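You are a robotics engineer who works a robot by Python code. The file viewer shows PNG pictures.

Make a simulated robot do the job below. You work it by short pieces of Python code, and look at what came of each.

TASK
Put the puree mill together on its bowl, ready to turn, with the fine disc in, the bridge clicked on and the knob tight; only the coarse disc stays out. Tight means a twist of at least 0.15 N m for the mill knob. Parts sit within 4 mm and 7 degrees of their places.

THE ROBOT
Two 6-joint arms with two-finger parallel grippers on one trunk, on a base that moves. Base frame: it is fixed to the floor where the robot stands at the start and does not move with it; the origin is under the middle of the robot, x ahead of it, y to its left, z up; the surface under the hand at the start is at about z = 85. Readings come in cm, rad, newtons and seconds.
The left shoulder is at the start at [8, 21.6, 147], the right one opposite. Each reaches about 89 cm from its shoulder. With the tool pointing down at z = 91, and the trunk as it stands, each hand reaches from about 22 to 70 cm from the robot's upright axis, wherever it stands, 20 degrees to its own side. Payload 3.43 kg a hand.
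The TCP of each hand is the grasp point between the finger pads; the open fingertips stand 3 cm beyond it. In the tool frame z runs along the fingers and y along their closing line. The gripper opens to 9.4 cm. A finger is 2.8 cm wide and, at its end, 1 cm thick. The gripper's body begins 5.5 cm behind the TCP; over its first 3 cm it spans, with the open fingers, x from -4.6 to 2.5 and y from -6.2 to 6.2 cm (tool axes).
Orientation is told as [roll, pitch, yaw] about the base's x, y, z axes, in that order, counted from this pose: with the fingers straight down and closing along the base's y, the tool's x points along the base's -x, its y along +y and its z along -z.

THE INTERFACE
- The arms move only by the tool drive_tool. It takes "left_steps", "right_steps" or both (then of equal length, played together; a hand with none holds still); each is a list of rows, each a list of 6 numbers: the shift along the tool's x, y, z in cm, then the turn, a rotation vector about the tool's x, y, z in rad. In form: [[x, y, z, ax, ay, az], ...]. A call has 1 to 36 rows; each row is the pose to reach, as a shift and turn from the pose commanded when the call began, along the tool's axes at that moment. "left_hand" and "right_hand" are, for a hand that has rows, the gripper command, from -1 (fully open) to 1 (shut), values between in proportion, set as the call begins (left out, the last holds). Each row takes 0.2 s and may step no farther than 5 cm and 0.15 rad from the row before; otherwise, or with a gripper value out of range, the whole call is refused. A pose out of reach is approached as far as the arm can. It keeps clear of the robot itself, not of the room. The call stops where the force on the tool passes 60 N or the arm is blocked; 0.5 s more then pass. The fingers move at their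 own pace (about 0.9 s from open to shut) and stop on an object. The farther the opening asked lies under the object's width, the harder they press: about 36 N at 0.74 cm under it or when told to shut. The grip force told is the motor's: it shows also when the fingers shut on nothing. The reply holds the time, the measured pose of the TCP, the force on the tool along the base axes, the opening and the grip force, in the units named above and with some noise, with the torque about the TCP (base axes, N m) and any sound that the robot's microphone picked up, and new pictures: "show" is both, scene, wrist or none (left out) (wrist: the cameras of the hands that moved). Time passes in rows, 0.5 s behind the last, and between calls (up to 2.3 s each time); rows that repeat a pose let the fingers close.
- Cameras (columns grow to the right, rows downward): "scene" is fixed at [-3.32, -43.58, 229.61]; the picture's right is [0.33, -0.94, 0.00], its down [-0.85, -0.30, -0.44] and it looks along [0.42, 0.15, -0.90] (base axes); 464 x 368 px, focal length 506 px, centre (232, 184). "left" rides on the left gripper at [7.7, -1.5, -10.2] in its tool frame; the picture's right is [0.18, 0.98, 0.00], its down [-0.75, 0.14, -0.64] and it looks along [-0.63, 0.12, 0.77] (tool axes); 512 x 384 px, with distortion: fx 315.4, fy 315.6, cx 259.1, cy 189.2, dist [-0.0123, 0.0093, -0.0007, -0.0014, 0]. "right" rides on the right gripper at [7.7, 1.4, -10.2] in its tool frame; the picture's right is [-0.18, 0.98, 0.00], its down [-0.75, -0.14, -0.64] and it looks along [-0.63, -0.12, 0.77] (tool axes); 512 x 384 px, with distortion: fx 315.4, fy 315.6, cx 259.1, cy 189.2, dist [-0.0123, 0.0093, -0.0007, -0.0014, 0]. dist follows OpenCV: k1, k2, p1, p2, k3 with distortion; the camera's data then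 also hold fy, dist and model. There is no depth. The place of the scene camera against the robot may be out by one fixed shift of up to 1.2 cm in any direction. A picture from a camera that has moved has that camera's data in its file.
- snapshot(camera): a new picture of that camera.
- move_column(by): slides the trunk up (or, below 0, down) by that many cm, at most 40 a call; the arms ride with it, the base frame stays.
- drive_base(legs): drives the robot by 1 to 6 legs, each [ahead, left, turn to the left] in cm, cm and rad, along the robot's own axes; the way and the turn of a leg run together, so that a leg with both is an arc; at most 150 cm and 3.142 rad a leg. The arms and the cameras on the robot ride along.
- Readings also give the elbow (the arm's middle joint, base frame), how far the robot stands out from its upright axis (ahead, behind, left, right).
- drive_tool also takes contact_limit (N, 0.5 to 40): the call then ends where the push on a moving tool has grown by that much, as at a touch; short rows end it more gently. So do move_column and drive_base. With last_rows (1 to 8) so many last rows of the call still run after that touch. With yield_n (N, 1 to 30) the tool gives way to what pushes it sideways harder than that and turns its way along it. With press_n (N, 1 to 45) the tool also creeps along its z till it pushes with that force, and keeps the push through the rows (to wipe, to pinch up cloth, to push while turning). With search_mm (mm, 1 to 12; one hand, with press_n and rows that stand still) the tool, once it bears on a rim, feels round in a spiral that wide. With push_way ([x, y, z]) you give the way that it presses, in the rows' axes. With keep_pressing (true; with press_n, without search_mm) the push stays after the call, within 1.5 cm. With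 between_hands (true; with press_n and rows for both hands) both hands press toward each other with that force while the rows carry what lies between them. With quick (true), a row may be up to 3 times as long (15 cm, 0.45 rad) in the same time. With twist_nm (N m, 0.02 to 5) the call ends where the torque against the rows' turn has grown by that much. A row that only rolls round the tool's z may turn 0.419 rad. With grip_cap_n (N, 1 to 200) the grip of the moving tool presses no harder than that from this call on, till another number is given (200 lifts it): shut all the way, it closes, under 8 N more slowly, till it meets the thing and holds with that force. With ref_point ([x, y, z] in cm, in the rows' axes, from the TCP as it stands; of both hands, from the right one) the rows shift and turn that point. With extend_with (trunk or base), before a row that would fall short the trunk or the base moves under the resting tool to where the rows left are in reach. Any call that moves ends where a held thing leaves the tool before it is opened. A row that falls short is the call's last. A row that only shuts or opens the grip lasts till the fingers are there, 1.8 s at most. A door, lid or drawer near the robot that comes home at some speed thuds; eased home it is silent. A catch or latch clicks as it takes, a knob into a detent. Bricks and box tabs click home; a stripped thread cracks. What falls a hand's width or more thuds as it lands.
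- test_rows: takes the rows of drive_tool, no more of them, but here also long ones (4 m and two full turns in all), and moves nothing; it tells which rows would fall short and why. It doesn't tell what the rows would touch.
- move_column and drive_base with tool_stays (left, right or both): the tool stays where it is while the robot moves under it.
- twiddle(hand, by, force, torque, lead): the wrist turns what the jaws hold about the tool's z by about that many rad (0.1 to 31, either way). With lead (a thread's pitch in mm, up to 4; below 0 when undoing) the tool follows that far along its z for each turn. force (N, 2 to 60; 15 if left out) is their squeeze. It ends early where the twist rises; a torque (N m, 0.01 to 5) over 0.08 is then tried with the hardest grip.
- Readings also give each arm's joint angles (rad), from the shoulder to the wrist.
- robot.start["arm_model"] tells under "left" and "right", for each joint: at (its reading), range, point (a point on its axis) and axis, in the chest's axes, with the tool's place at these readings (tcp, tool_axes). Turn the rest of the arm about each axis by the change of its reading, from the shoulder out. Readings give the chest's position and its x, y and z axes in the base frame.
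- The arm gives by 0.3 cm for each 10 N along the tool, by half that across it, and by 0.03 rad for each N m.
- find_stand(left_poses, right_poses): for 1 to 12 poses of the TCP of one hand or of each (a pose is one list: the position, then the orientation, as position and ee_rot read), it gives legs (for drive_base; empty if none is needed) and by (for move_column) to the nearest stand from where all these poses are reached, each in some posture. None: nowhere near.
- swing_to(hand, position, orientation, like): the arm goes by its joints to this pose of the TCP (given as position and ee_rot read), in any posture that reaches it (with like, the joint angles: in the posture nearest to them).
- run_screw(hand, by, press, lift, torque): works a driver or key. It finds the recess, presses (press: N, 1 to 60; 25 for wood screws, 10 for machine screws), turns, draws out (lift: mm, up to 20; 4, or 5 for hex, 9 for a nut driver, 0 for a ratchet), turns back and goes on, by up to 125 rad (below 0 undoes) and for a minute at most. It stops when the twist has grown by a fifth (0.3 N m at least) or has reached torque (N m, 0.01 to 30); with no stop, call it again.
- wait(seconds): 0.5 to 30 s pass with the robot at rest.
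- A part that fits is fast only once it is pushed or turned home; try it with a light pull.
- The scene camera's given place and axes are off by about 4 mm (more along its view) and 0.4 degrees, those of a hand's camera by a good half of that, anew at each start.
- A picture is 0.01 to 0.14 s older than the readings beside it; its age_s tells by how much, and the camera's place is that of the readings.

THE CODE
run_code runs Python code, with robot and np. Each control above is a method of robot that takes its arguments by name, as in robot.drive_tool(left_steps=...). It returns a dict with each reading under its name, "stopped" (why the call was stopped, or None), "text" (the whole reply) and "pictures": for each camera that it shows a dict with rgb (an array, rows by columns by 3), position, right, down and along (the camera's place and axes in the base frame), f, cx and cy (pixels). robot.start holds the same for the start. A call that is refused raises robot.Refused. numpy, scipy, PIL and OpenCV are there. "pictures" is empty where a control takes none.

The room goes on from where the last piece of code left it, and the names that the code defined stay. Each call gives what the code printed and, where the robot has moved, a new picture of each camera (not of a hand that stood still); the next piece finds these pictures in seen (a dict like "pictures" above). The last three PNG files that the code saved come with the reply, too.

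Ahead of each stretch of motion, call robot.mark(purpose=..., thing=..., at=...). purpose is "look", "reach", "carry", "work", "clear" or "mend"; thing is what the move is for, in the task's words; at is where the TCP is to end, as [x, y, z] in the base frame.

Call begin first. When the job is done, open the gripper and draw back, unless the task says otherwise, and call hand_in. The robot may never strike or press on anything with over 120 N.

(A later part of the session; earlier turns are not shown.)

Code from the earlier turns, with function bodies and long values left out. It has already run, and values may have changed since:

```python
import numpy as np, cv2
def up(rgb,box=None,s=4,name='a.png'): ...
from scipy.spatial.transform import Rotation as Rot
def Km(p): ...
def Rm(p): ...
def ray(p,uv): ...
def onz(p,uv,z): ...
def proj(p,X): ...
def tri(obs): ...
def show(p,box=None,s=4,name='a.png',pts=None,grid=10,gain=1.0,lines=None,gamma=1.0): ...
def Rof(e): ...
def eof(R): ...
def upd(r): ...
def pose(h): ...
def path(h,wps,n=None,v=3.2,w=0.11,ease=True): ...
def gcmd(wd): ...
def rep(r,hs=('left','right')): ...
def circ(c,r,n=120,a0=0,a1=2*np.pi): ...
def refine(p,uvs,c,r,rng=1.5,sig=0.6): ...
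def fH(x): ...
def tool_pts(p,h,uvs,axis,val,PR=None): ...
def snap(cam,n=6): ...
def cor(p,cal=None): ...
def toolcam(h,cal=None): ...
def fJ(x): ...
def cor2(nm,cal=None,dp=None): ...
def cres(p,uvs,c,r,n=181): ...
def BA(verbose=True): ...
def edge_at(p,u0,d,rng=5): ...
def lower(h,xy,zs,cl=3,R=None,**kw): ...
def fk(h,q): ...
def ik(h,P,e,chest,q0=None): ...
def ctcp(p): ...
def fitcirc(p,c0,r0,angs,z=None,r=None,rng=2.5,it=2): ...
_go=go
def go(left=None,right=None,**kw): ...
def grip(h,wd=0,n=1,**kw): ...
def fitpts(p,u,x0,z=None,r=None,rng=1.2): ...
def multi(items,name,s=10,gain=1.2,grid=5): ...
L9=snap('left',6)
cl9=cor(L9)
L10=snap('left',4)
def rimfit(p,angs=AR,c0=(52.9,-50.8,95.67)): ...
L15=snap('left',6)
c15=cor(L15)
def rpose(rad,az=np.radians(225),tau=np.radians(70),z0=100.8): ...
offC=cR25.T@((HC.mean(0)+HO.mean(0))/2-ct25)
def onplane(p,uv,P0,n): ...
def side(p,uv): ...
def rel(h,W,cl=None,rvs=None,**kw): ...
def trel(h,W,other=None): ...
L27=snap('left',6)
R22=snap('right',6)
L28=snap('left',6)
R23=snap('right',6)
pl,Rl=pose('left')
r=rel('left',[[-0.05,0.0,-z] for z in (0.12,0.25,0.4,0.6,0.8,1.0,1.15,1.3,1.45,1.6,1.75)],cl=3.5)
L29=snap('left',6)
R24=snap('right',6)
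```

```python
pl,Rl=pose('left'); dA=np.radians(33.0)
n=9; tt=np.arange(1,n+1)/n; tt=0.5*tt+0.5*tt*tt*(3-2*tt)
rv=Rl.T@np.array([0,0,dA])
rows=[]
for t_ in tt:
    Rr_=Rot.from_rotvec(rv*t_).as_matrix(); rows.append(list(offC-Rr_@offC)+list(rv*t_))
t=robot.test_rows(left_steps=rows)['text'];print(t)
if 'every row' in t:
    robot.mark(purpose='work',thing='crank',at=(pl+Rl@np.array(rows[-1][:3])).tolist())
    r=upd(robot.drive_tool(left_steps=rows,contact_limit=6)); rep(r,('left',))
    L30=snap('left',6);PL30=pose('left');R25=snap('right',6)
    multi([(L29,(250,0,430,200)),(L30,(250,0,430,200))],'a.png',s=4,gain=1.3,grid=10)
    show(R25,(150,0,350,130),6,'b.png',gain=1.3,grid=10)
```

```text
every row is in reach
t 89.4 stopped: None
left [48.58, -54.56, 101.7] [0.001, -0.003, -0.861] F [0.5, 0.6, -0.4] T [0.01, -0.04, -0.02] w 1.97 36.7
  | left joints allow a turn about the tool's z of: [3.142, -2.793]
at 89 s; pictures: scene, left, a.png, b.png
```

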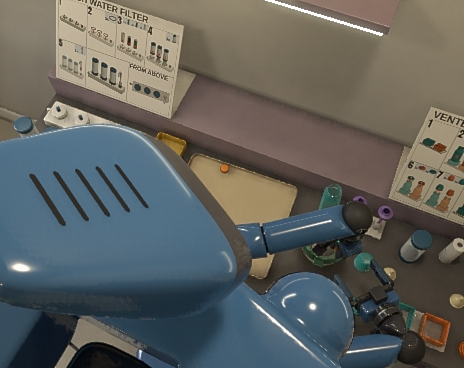

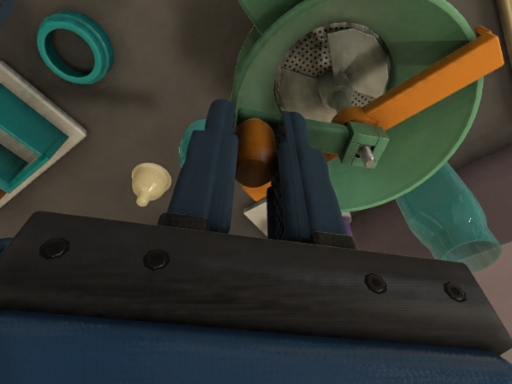

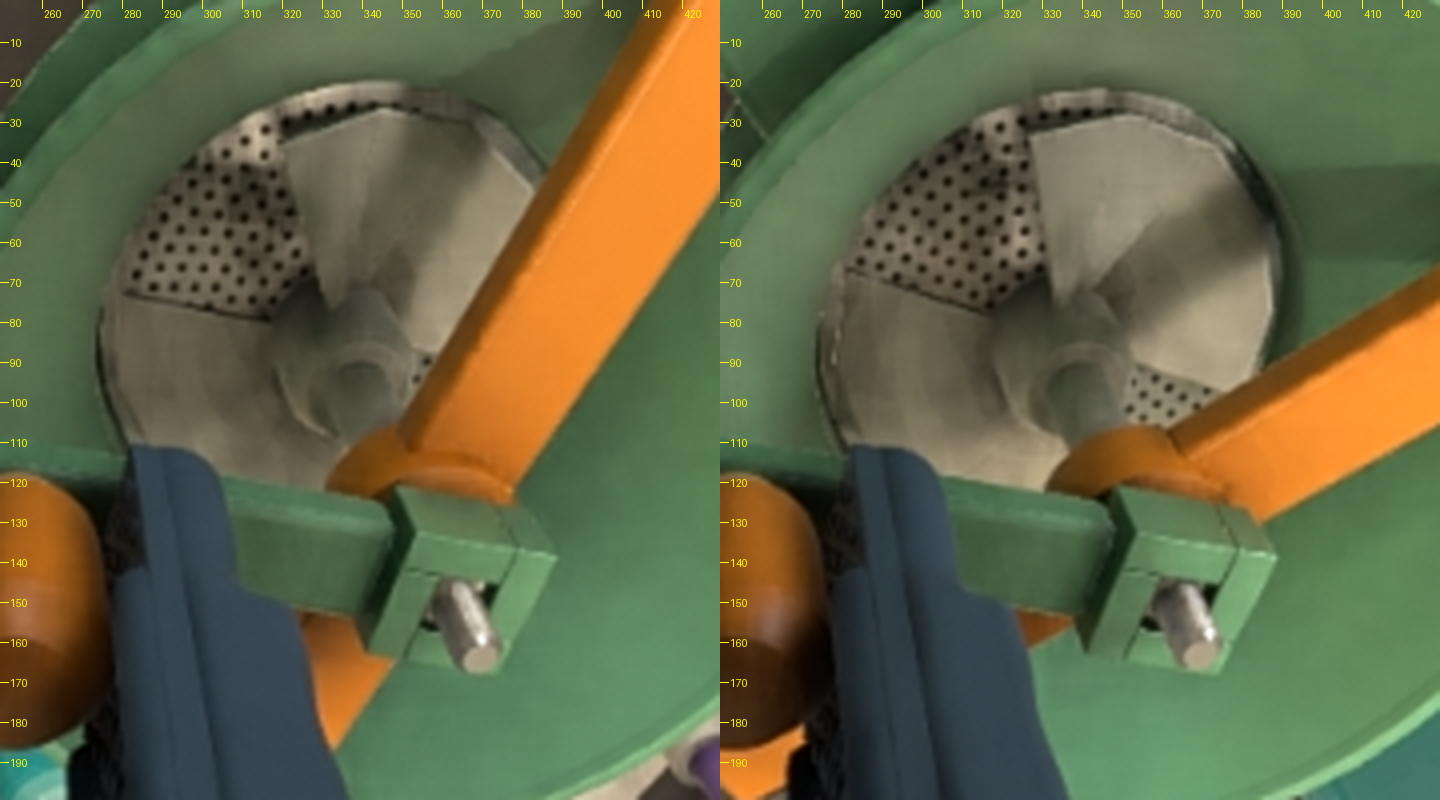

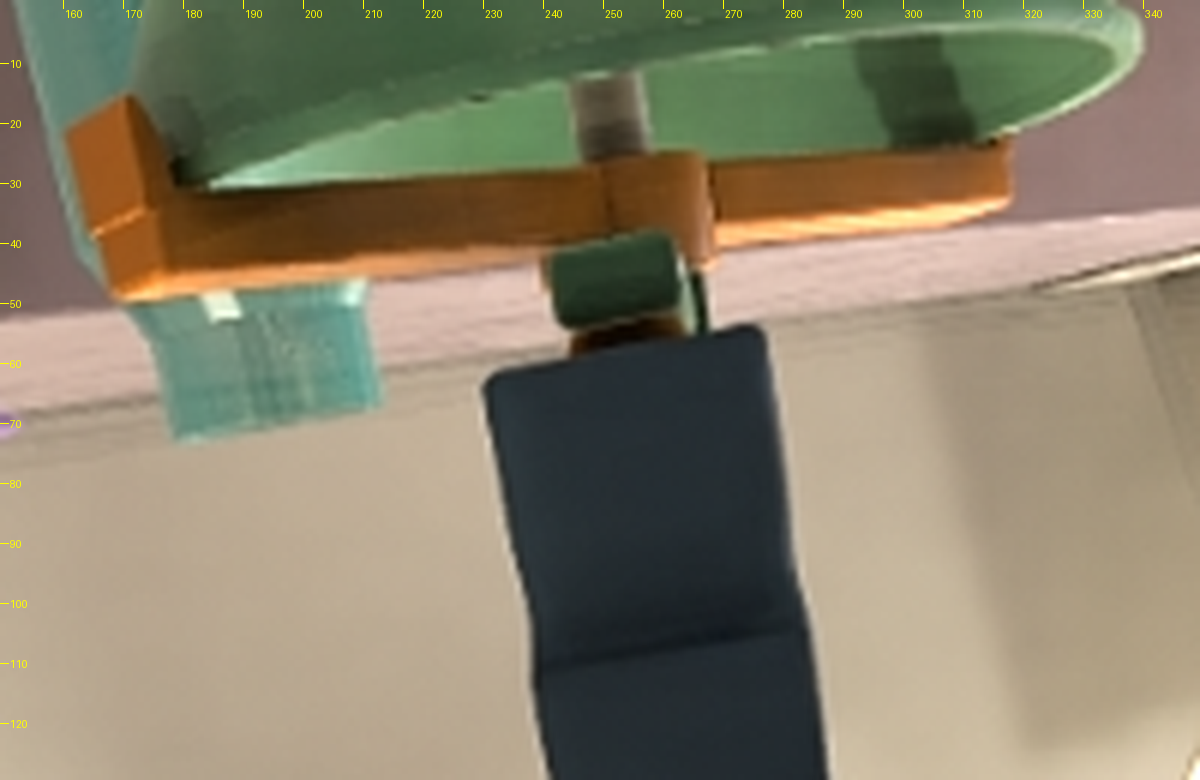

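```python
show(L9,(330,150,512,300),6,'a.png',gain=1.8,gamma=0.8)
show(L15,(340,0,512,300),4,'b.png',gain=1.6,gamma=0.8)
```

```text
at 89 s; pictures: a.png, b.png
```

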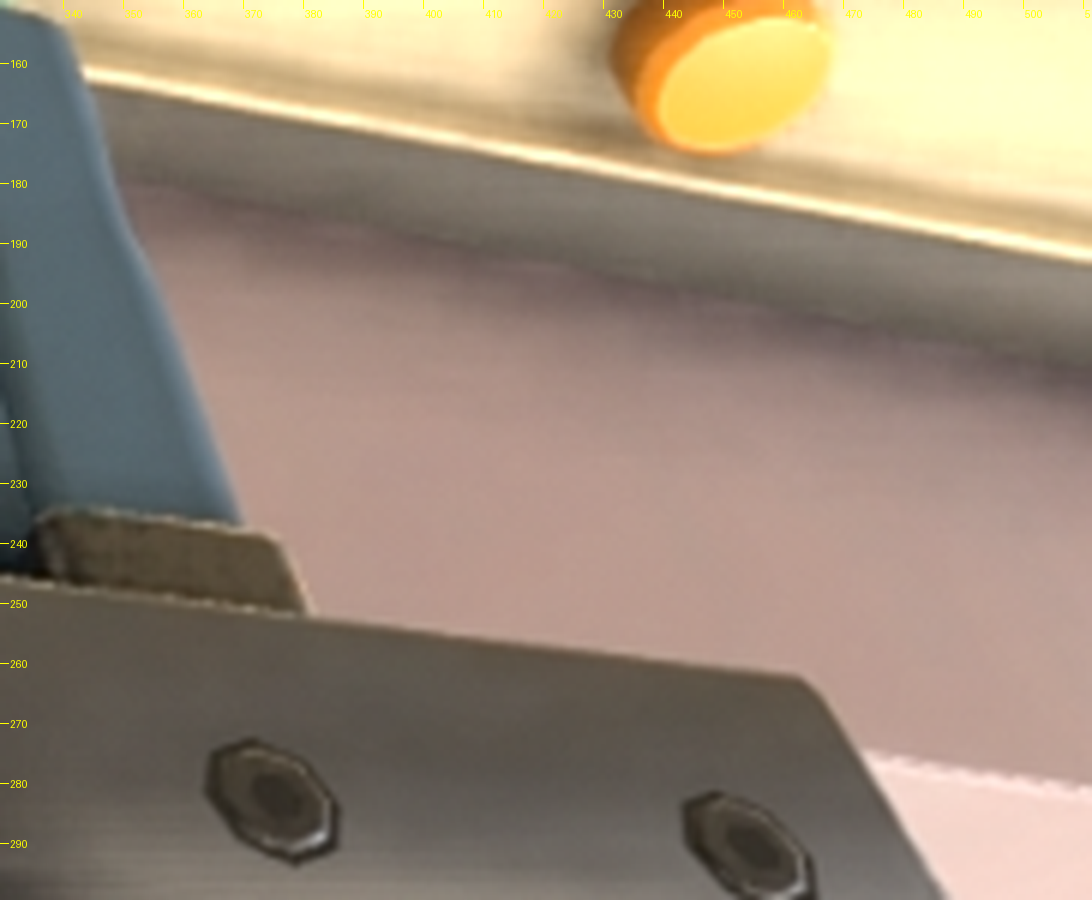

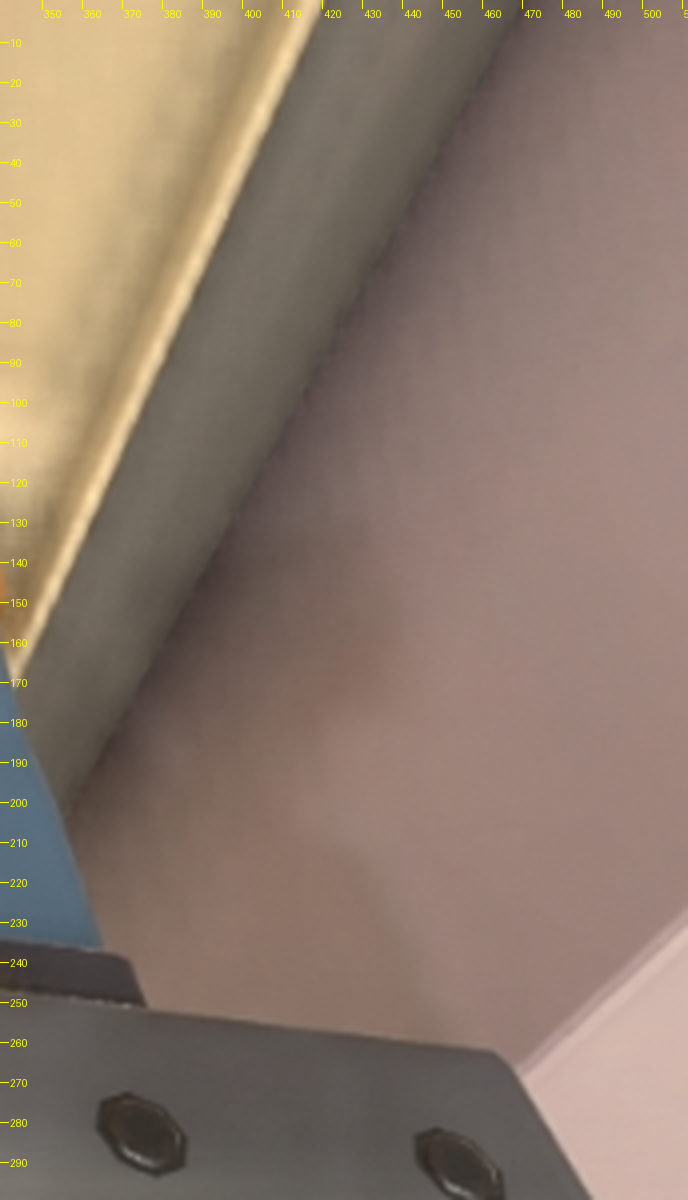

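```python
print([onz(c15,u,84.95) for u in [(468,2),(420,90),(357,203)]])
print([onz(cl9,u,84.95) for u in [(352,180),(440,197.5),(510,210.5)]])
for z in (94.5,95,95.5): print(z,[onz(c15,u,z) for u in [(469,268),(511,228)]],[onz(cl9,u,z) for u in [(475,274.5),(511,281)]])
print(tri([(cl9,(453,163.3)),(cor(L10),(493,209.5))]))
show(L10,(460,175,512,235),14,'a.png',grid=5)
```

```text
[array([73.696, -6.735, 84.95 ]), array([ 73.501, -11.191,  84.95 ]), array([ 73.012, -20.114,  84.95 ])]
[array([ 72.868, -21.835,  84.95 ]), array([ 73.38 , -12.033,  84.95 ]), array([73.707, -3.59 , 84.95 ])]
94.5 [array([ 73.523, -14.839,  94.5  ]), array([ 73.64 , -12.385,  94.5  ])] [array([ 73.284, -13.614,  94.5  ]), array([ 73.562, -10.168,  94.5  ])]
95 [array([ 72.863, -14.238,  95.   ]), array([ 72.972, -11.942,  95.   ])] [array([ 72.674, -14.327,  95.   ]), array([ 72.943, -11.   ,  95.   ])]
95.5 [array([ 72.203, -13.636,  95.5  ]), array([ 72.305, -11.498,  95.5  ])] [array([ 72.065, -15.04 ,  95.5  ]), array([ 72.324, -11.832,  95.5  ])]
(array([ 68.833, -13.872,  85.686]), [array([-0.5,  0.3]), array([ 0.6, -0.4])])
at 89 s; pictures: a.png
```

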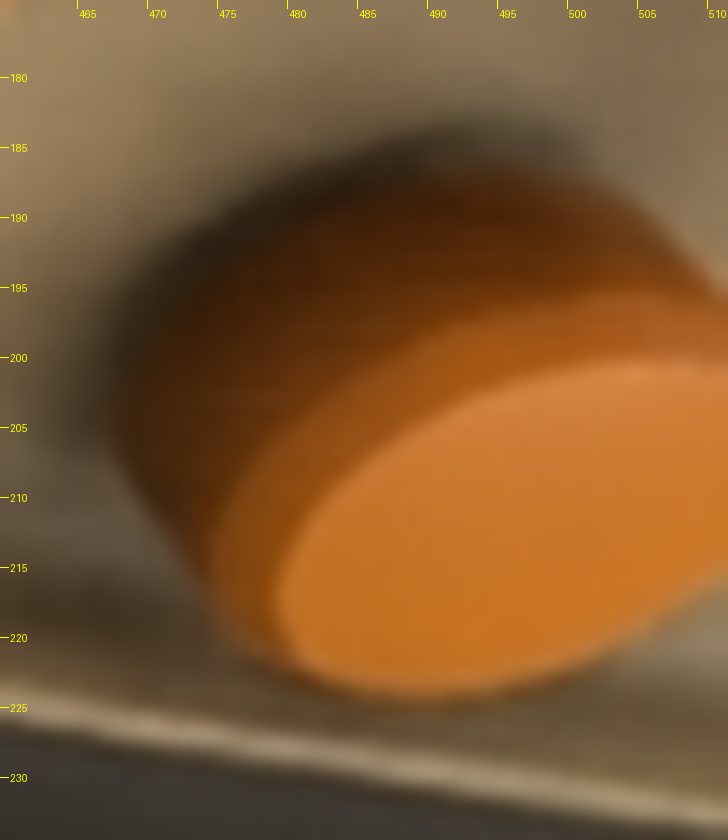

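```python
pl,Rl=pose('left')
robot.mark(purpose='clear',thing='crank',at=[pl[0],pl[1],105.8])
r=go(left=[([pl[0],pl[1],105.8],Rl)],lw=3.9,hold=2,v=2.4)
L31=snap('left',4);R26=snap('right',6)
robot.mark(purpose='reach',thing='knob',at=[68.1,-14.85,92.3])
r=go(left=[([55,-41,105],[0,0,-0.55]),([66.8,-17.5,97],[0,0,-0.08]),([68.1,-14.85,92.3],[0,0,-0.055])],v=3.6)
L32=snap('left',6);PL32=pose('left')
show(L32,(190,50,320,170),9,'a.png',gain=1.3,grid=5)
show(R26,(150,0,350,130),6,'b.png',gain=1.3,grid=10)
show(L31,(200,0,420,200),5,'c.png',gain=1.3,grid=10)
print(ctcp(L32)[0])
```

```text
t 91.3 stopped: None
left [48.69, -54.52, 105.64] [0.001, -0.003, -0.861] F [0.2, 0.2, 0.1] T [-0.01, -0.02, -0.02] w 3.87 0.1
  | left joints allow a turn about the tool's z of: [3.142, -2.793]
t 95.0 stopped: None
left [67.96, -14.83, 92.25] [-0.004, 0.004, -0.057] F [-0.1, -0.4, 0.0] T [-0.01, 0.0, -0.01] w 3.87 0.0
  | left joints allow a turn about the tool's z of: [3.142, -2.793]
[ 67.896 -14.629  92.304]
at 95 s; pictures: scene, left, a.png, b.png, c.png
```

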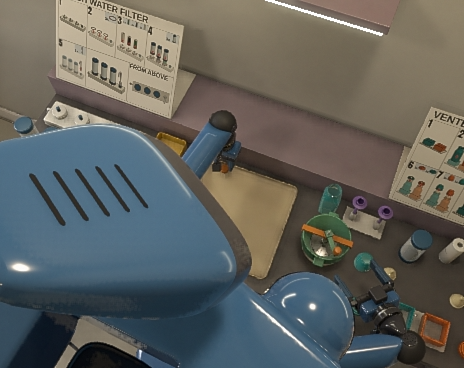

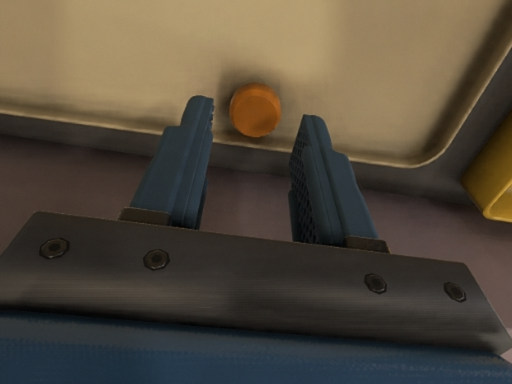

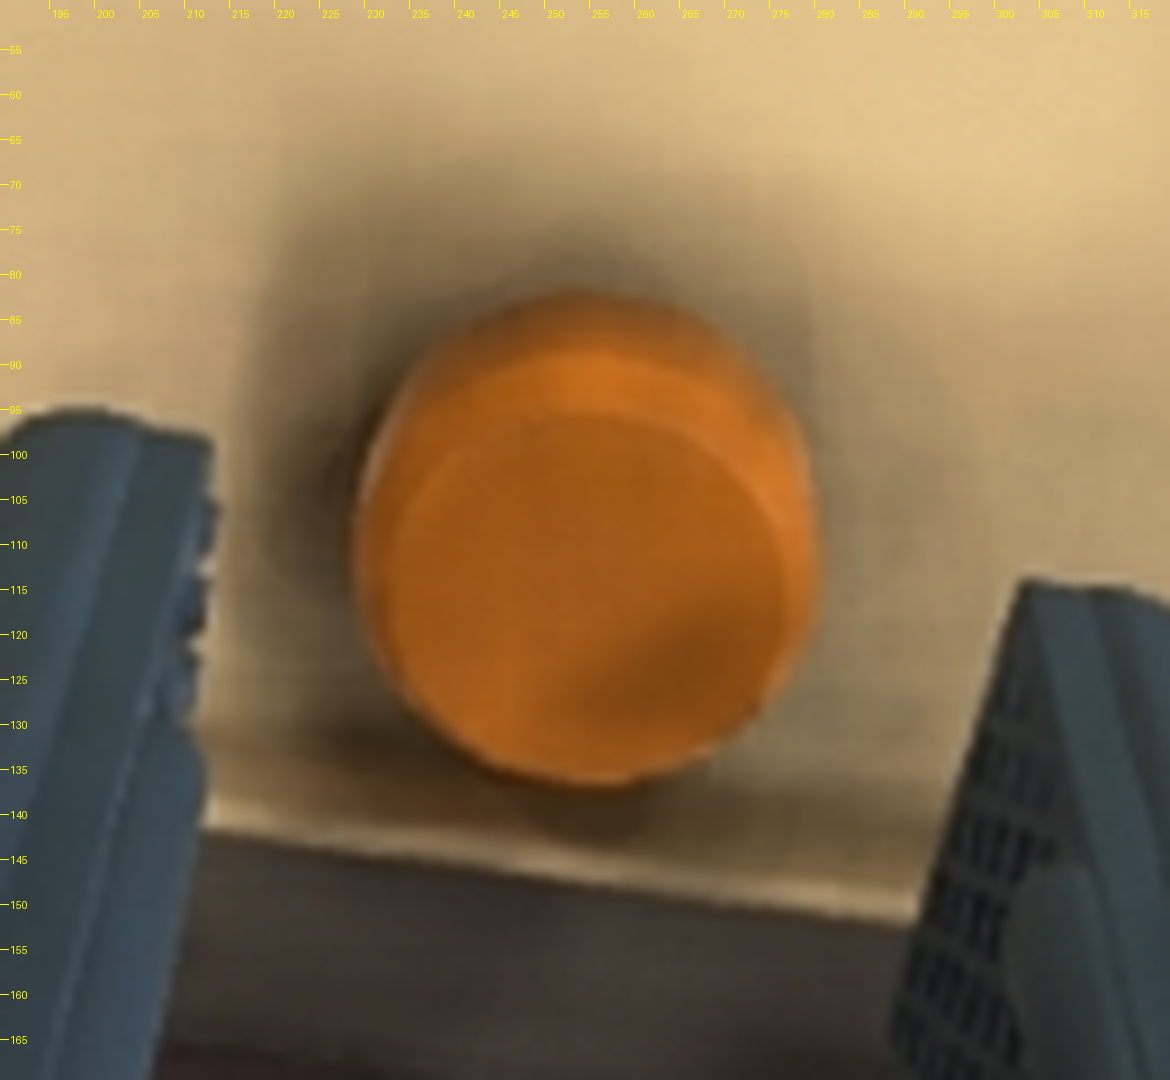

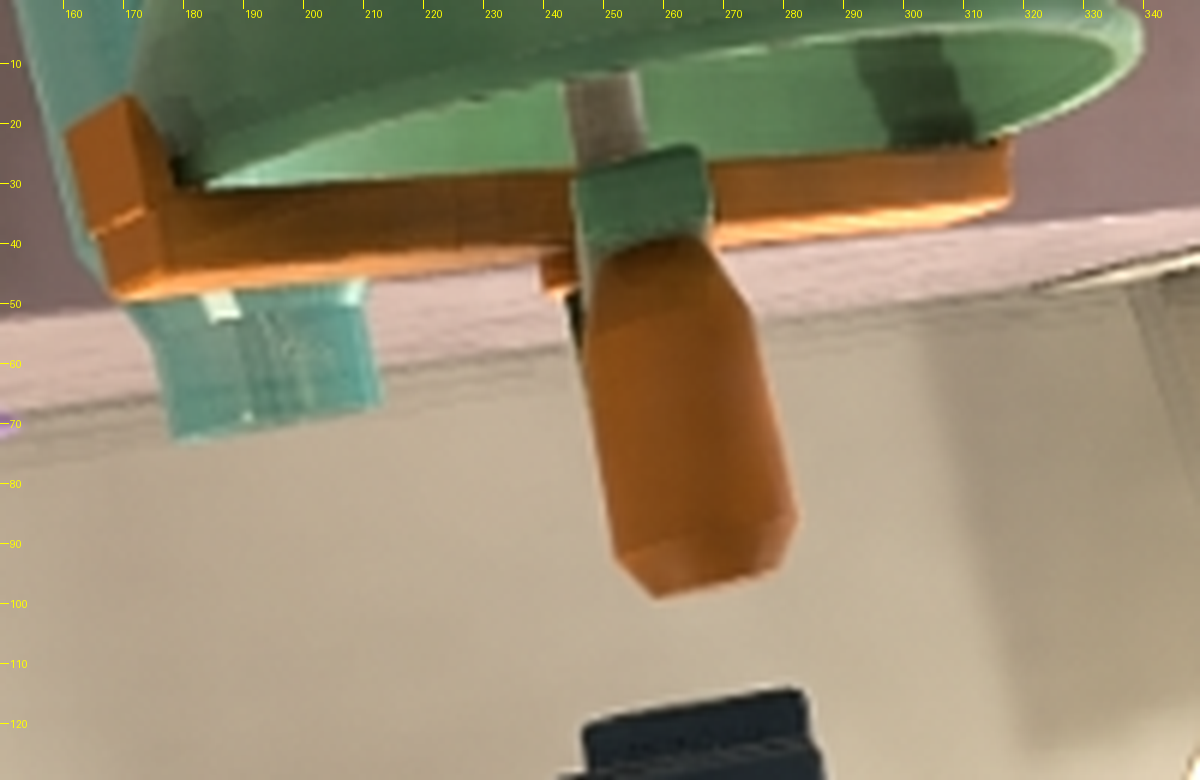

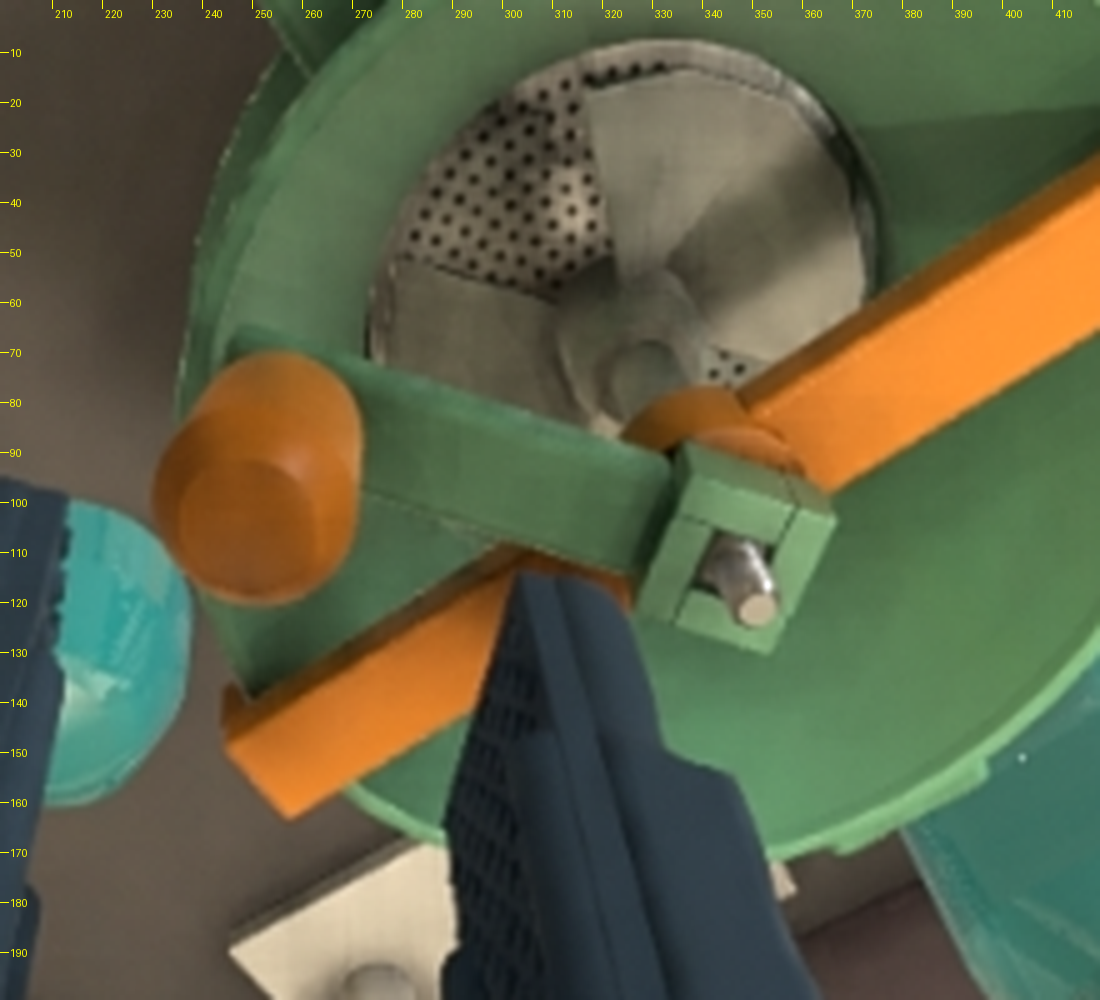

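```python
c32=cor(L32);ct,cR=ctcp(L32)
uk=[(232.7,115),(238,102.5),(254,95.2),(269,100.5),(276.8,116),(270,131.5),(255,137),(241,132.5)]
kt,e=fitpts(L32,uk,[68.2,-14.7,86.7,1.15],z=86.7,rng=0.6);print(kt,e)
print(fitpts(L32,[(238,88),(246,83.3),(255,81.8),(264,83.7),(272,89)],[68.2,-14.7,85.25,1.35],z=85.25,rng=0.6))
print(fitpts(L32,[(228.8,110),(232,99),(243,91),(255,88.6),(268,91.5),(277,100),(280.7,112)],[68.2,-14.7,86.3,1.35],z=86.3,rng=0))
pl,Rl=pose('left'); d=np.r_[kt[:2]+[-0.08,0],88.55]-ct; print(d)
robot.mark(purpose='reach',thing='knob',at=(pl+d).tolist())
rvv=Rot.from_matrix(Rof([-0.002,0.001,-0.057])@Rl.T).as_rotvec()
r=rel('left',[[d[0]*k,d[1]*k,d[2]*z] for k,z in ((.7,.2),(1,.45),(1,.7),(1,.88),(1,1))],rvs=[rvv]*5,cl=4)
L33=snap('left',4)
show(L33,(190,70,320,190),8,'a.png',gain=1.3,grid=5)
print(ctcp(L33)[0])
```

```text
[ 68.367 -14.575  86.7     1.201] [-0.5  0.3  0.1 -0.  -0.4  0.4 -0.   0.1]
(array([ 68.299, -14.586,  85.25 ,   1.301]), array([ 0.1, -0.2,  0.1,  0.1, -0. ]))
(array([ 68.376, -14.58 ,  86.3  ,   1.425]), array([-0.2,  0.7, -0.3, -0.3,  0.3,  0.1, -0.1]))
[ 0.392  0.054 -3.754]
t 96.9 stopped: None
left [68.38, -14.78, 88.41] [0.0, -0.002, -0.056] F [0.1, 0.4, 0.2] T [-0.03, 0.0, 0.01] w 3.87 0.1
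  | left joints allow a turn about the tool's z of: [3.142, -2.793]
[ 68.296 -14.757  88.513]
at 97 s; pictures: scene, left, a.png
```

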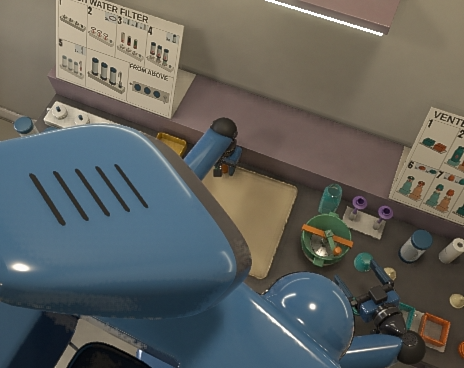

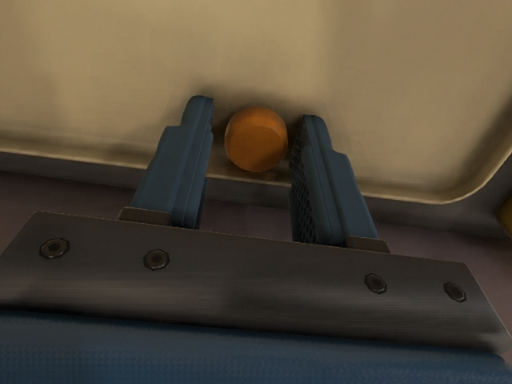

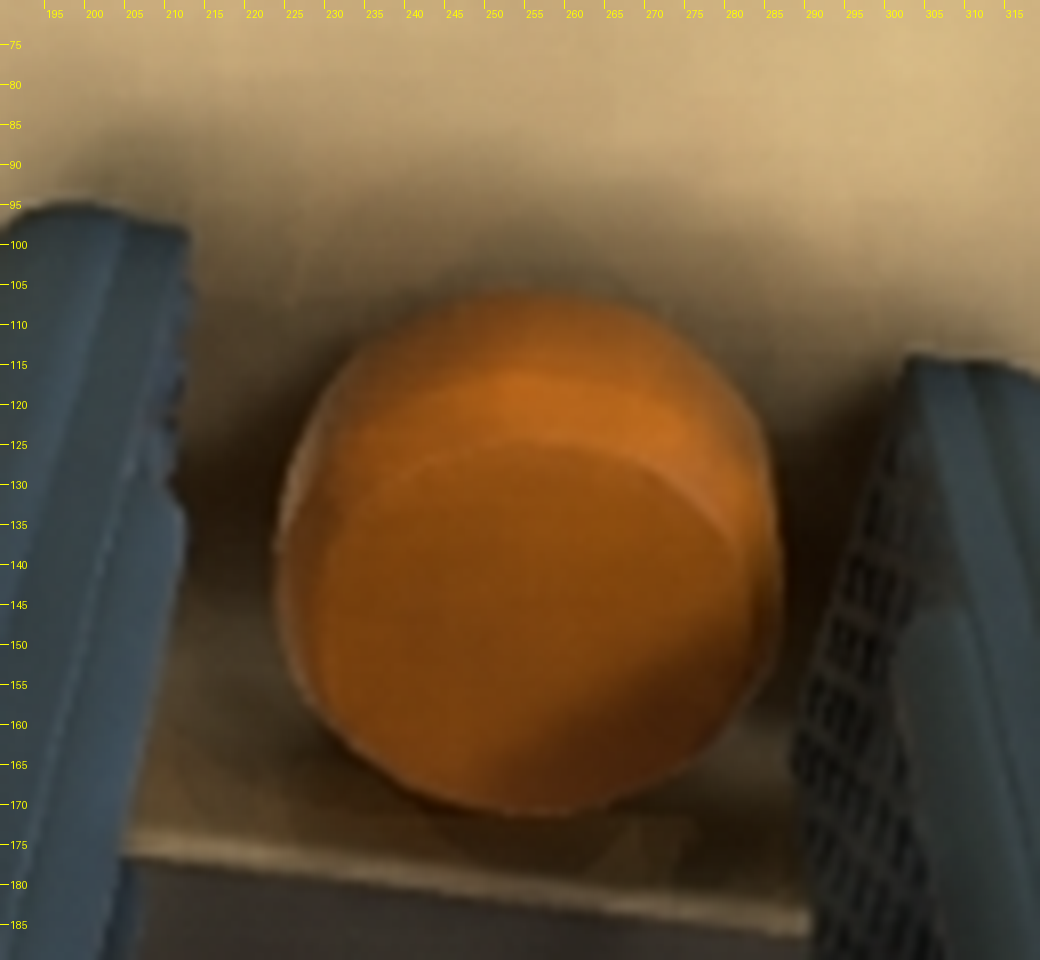

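```python
robot.mark(purpose='reach',thing='knob',at=pose('left')[0].tolist())
r=grip('left')
L34=snap('left',6);PL34=pose('left');ct34,cR34=ctcp(L34)
uk=[(228.5,148),(235,133),(255,124.7),(273,131),(281.7,148),(274,164.5),(255,171.5),(238,165.5)]
kt,e=fitpts(L34,uk,[68.2,-14.7,86.7,1.2],z=86.7,rng=1.5);offK=cR34.T@(kt[:3]-ct34);print(kt,e,offK)
show(L34,(190,70,320,190),8,'a.png',gain=1.3,grid=5,lines=[proj(cor(L34),circ(kt[:3],kt[3]))])
c31=cor(L31);cr=cor(R26)
X,e=tri([(c31,(249,104)),(cr,(268.5,96.7))]);print('handle top',X,e)
X2,e=tri([(c31,(351,121.3)),(cor(R23),(257.8,76.5))]);print('tip',X2,e)
ctr,cRr=ctcp(R26);pr,Rr=pose('right');print(ctr,pr)
for z in (97.9,99.5,101): print(z,cRr.T@(np.r_[X[:2],z]-ctr))
print('side',side(cr,(268.5,96.7))[0],side(cr,(263,60))[0],side(cor(R23),(257.8,76.5))[0])
```

```text
t 97.7 stopped: None
left [68.31, -14.77, 88.57] [0.0, -0.003, -0.056] F [-0.2, 0.7, 0.8] T [-0.01, -0.02, 0.01] w 2.69 36.1
  | left joints allow a turn about the tool's z of: [3.142, -2.793]
[ 68.505 -14.675  86.7     1.181] [-0.  -0.3  0.3 -0.3  0.9 -0.9 -0.1  0.6] [0.017 0.07  1.721]
handle top [ 47.878 -54.408 101.287] [array([-0.2,  1.2]), array([ 0.7, -0.5])]
tip [ 52.678 -51.161  99.9  ] [array([-0.5,  1.9]), array([ 1.1, -0.8])]
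[ 41.526 -61.251 103.862] [ 41.46 -61.31 103.65]
97.9 [ 2.425  0.84  10.777]
99.5 [ 0.921  0.836 10.23 ]
101 [-0.489  0.832  9.718]
side [  0.528 101.658] [ 0.545 98.777] [-0.07 99.94]
at 98 s; pictures: scene, left, a.png
```

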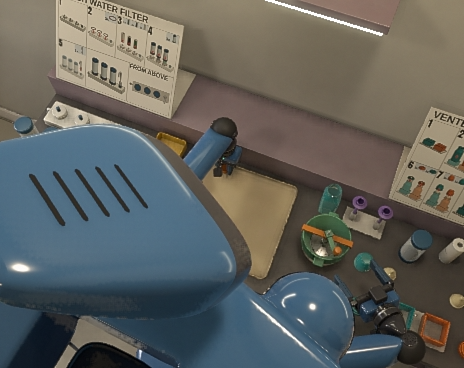

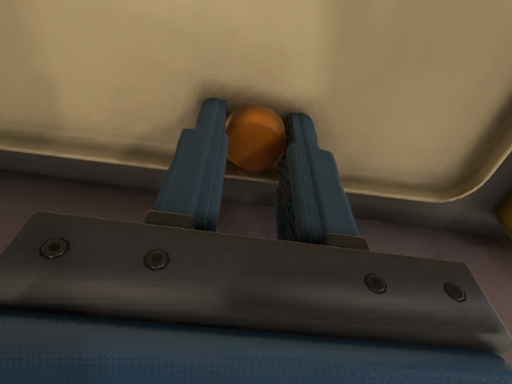

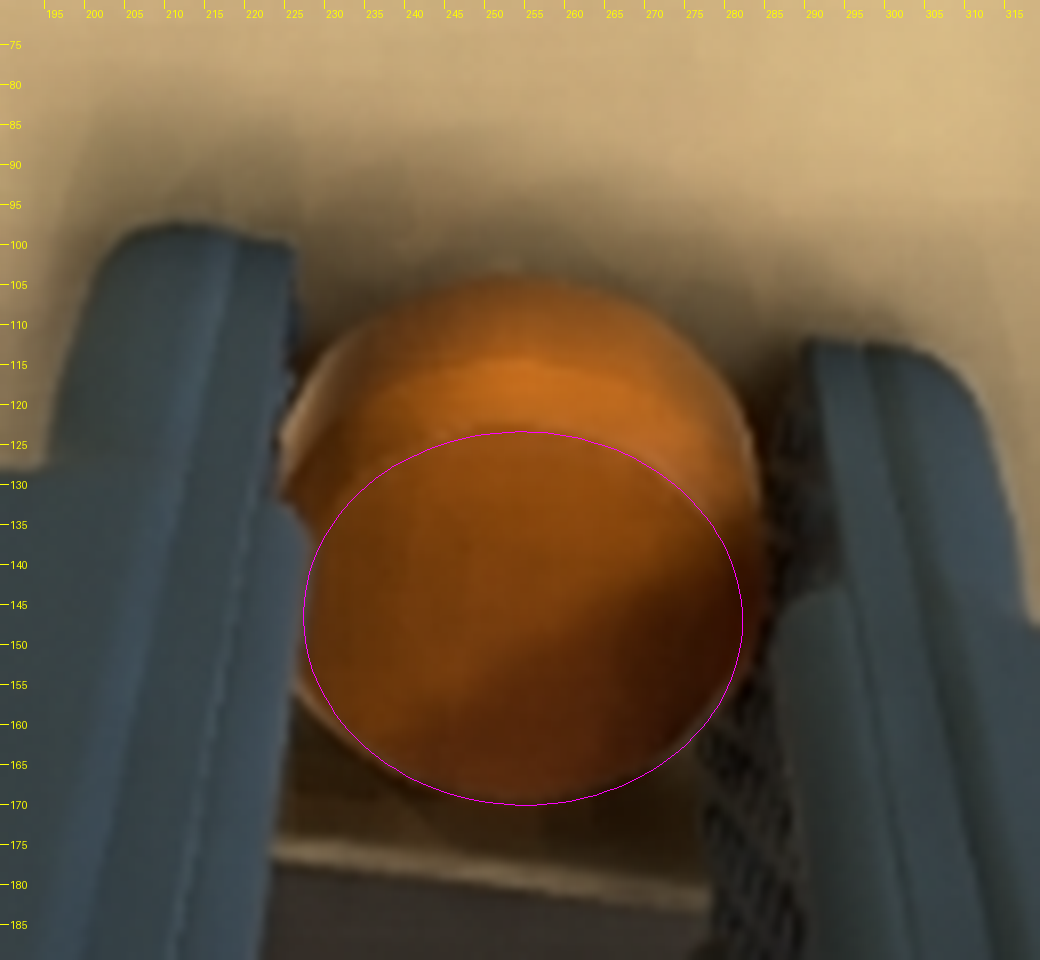

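```python
pl,Rl=pose('left');pr,Rr=pose('right')
def yawed(R,a): return Rot.from_rotvec([0,0,a]).as_matrix()@R
RK=yawed(Rl,-1.45)
tR=pr+Rr@np.array([0.5,0.8,8.25]);print(tR)
tK=np.array([52.75,-51.05,107.3])
WL=[(pl+[-0.6,-0.2,5],Rl),([61,-29,103],yawed(Rl,-0.6)),([53.5,-48,107.5],yawed(Rl,-1.38)),(tK,RK)]
WR=[(pr+Rr@np.array([0.4,0.7,3.0]),Rr),(tR,Rr)]
_go(left=WL,right=WR,test=True)
# whole sequence as long test rows
def rows_abs(h,L):
    p0,R0_=pose(h); return [list(R0_.T@(np.array(p)-p0))+list(Rot.from_matrix(R0_.T@R).as_rotvec()) for p,R in L]
LL=[(tK,RK),([52.75,-51.05,101.8],RK),([52.75,-51.05,101.8],yawed(RK,-0.8)),([52.75,-51.05,101.8],yawed(RK,-1.6)),([52.75,-51.05,101.8],yawed(RK,0)),([52.75,-51.05,101.8],yawed(RK,0.8)),([52.75,-51.05,101.8],yawed(RK,1.5))]
print(robot.test_rows(left_steps=rows_abs('left',LL),right_steps=rows_abs('right',[(tR,Rr)]*len(LL)))['text'])
```

```text
[ 46.545 -55.647 100.329]
19 rows: every row is in reach
every row is in reach
at 98 s; pictures: scene
```

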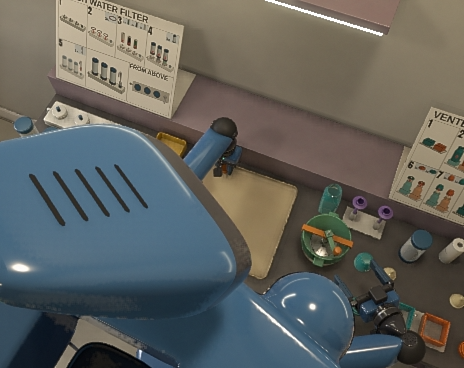

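```python
robot.mark(purpose='carry',thing='knob',at=tK.tolist())
r=go(left=WL,right=WR,rw=4.2)
L35=snap('left',6);PL35=pose('left');R27=snap('right',6)
show(L35,(90,30,340,200),5,'a.png',gain=1.3,grid=10)
show(R27,(150,30,370,220),5,'b.png',gain=1.3,grid=10)
show(L35,(220,60,290,130),14,'c.png',gain=1.3,grid=5)
print(ctcp(L35)[0],eof(ctcp(L35)[1]))
```

```text
t 102.1 stopped: None
left [52.9, -51.17, 107.27] [-0.001, -0.004, -1.504] F [0.0, -0.2, -0.5] T [-0.03, 0.0, 0.0] w 2.69 35.9
right [46.37, -55.78, 100.36] [0.001, -1.22, 0.733] F [0.1, -0.1, 0.4] T [-0.01, -0.02, 0.01] w 4.21 0.1
  | left joints allow a turn about the tool's z of: [2.443, -3.491]
  | right joints allow a turn about the tool's z of: [4.538, -1.396]
[ 53.002 -51.48  107.271] [-0.005 -0.002 -1.501]
at 102 s; pictures: scene, right, left, a.png, b.png, c.png
```

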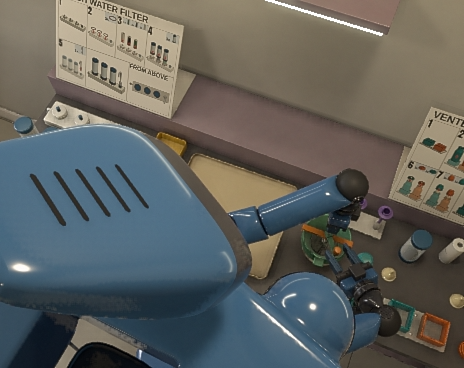

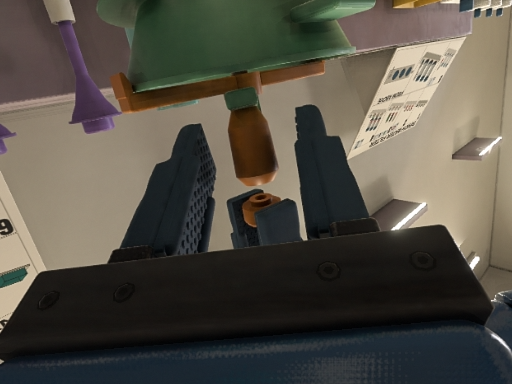

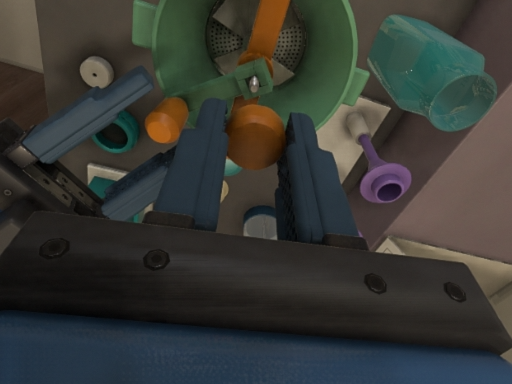

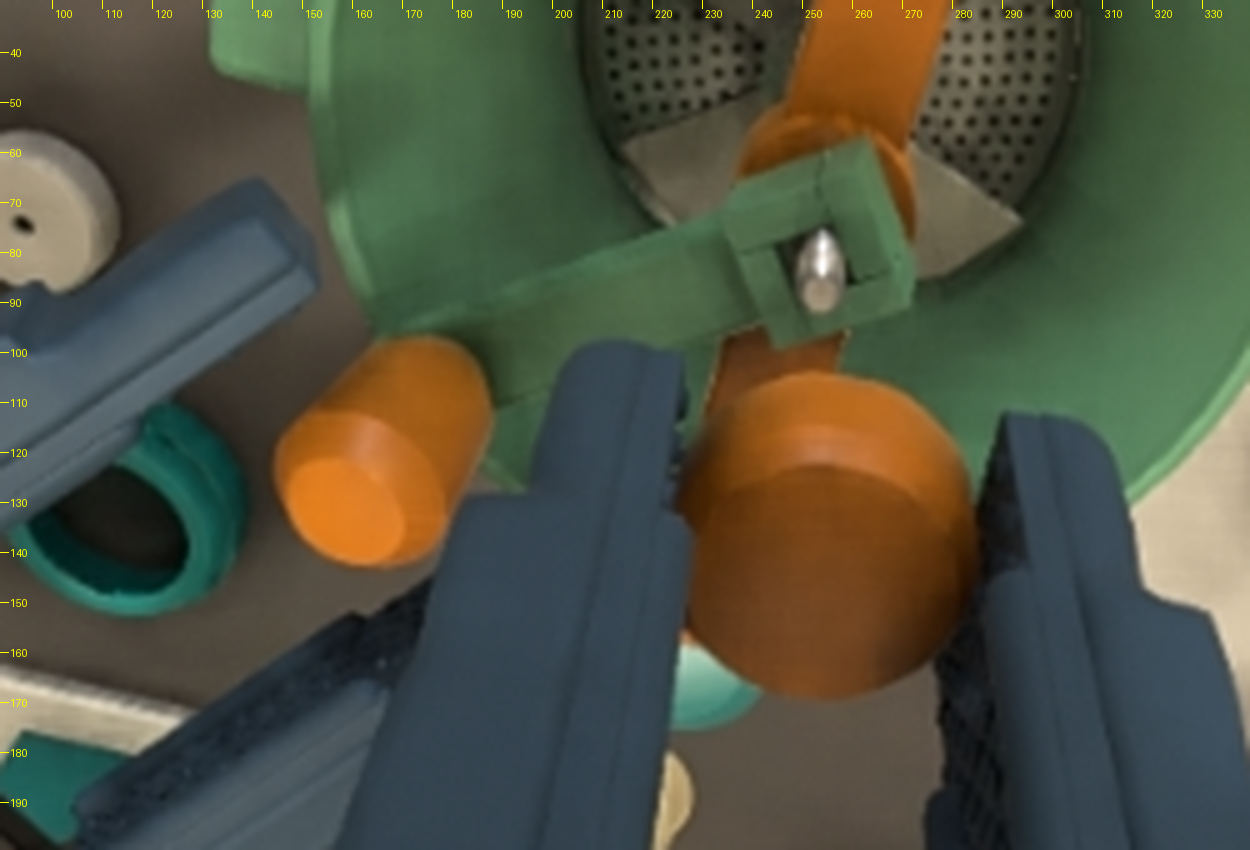

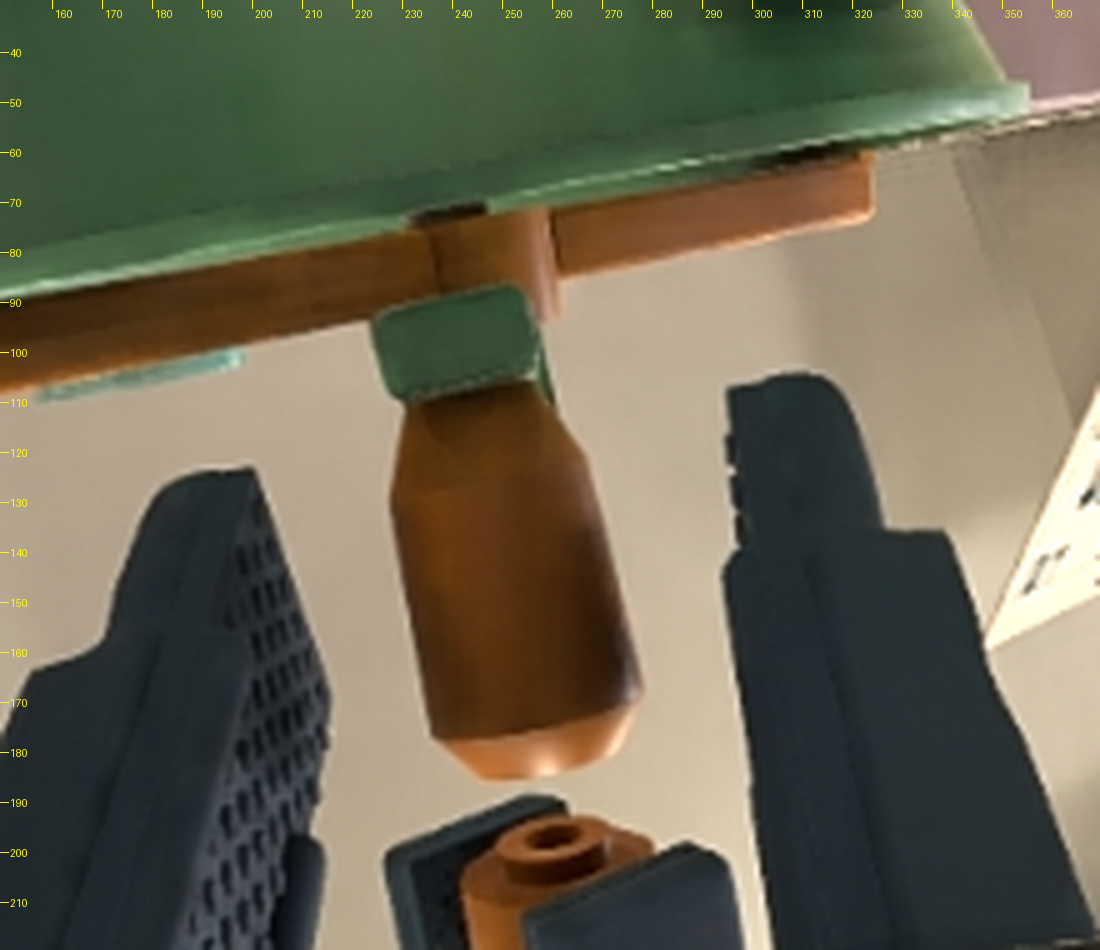

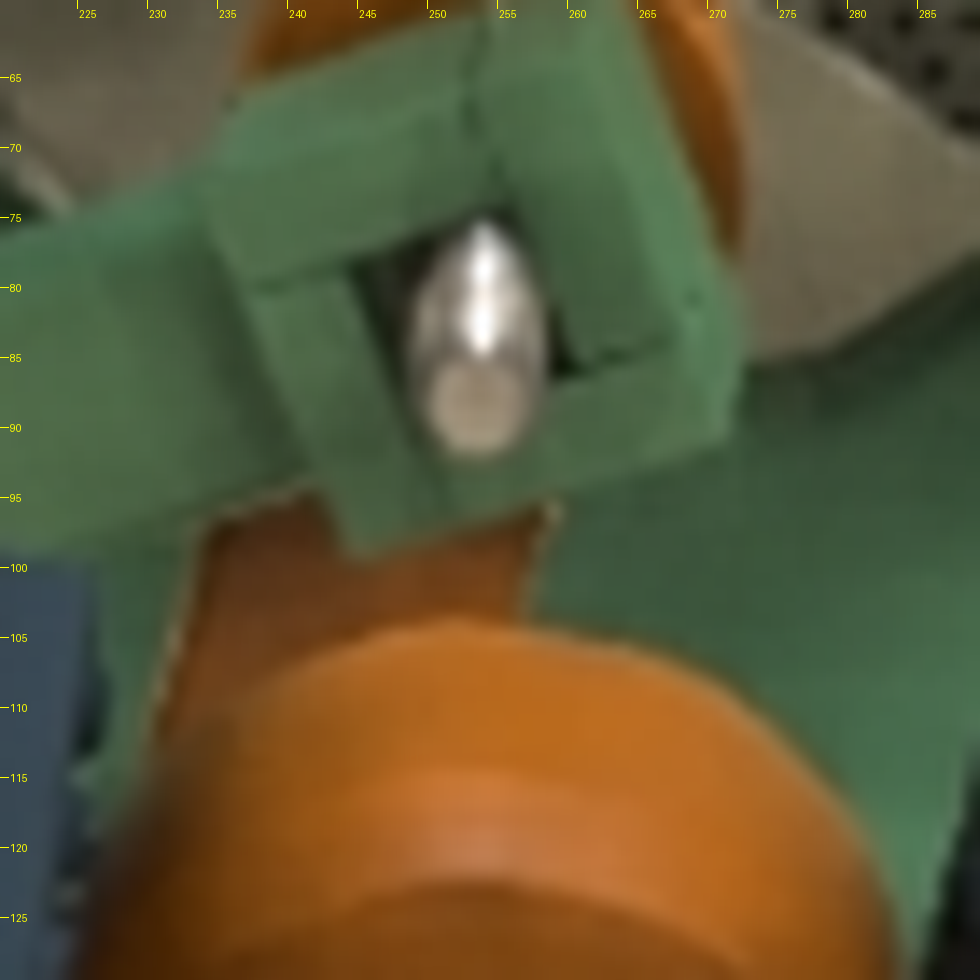

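```python
c35=cor(L35);ct35,cR35=ctcp(L35);cr=cor(R27);ctr,cRr=ctcp(R27)
zt=101.541-3.0+1.12
for z in (zt-0.1,zt,zt+0.1): print(z,onz(c35,(253.3,88.5),z))
kc=ct35+cR35@np.array([0.02,0.04,3.2]);print('knob bore',kc)
uk=[(254,122.6),(270,127),(238,128),(255,169.5),(270,165),(240,165)]
print(fitpts(L35,uk,[53,-51.4,105.5,1.19],z=ct35[2]-1.75,rng=1.2))
print('rim',rimfit(L35,list(range(-50,20,7))+list(range(160,195,7)),c0=(52.95,-51.3,95.6)))
print('hub',fitpts(L35,[(237,64),(243,55.5),(254,52),(266,56),(272.3,70)],[53,-51.3,97.3,1.19],z=97.35,rng=0))
print('side: bore',side(cr,(260.5,197))[0],'bridge hub',side(cr,(242,73))[0],side(cr,(260,85))[0],side(cr,(258.6,72))[0])
fc=onz(c35,(153,86.5),100.65);ht=onz(c35,(159,131.7),101.05);print(fc,ht,cRr.T@(ht-fc))
X,e=tri([(c35,(159,131.7)),(cr,(257,181))]);print(X,e,cRr.T@(X-ctr))
w_=np.linalg.norm(ray(cr,(231.5,150))-ray(cr,(272,145)));print('dist by width',2.0/w_, cRr.T@(np.array(cr['position'])+ray(cr,(251.7,147.5))*2.0/w_-ctr))
show(R27,(220,180,300,235),14,'a.png',gain=1.5,grid=5)
```

```text
99.561 [ 52.858 -51.341  99.561]
99.661 [ 52.85  -51.3    99.661]
99.761 [ 52.842 -51.259  99.761]
knob bore [ 53.025 -51.466 104.071]
(array([ 53.013, -51.456, 105.521,   1.189]), array([ 0.2, -0. , -0.2, -0. , -0.1,  0.1]))
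rim (array([ 52.891, -51.458,  95.485,   6.8  ]), np.float64(1.2))
hub (array([ 52.825, -51.115,  97.35 ,   1.129]), array([ 0. ,  0. , -0.2,  0.2, -0.1]))
side: bore [ -0.028 104.168] bridge hub [ 0.213 96.252] [ 1.152 97.1  ] [ 1.194 96.362]
[ 47.544 -52.153 100.65 ] [ 48.087 -54.613 101.05 ] [ 0.055 -2.19  -1.306]
[ 48.095 -54.491 101.158] [array([-0.2, -0.8]), array([-0.8,  0.6])] [-1.249 -0.056  1.496]
dist by width 15.629213360694456 [-0.475 -0.147  3.255]
at 102 s; pictures: a.png
```

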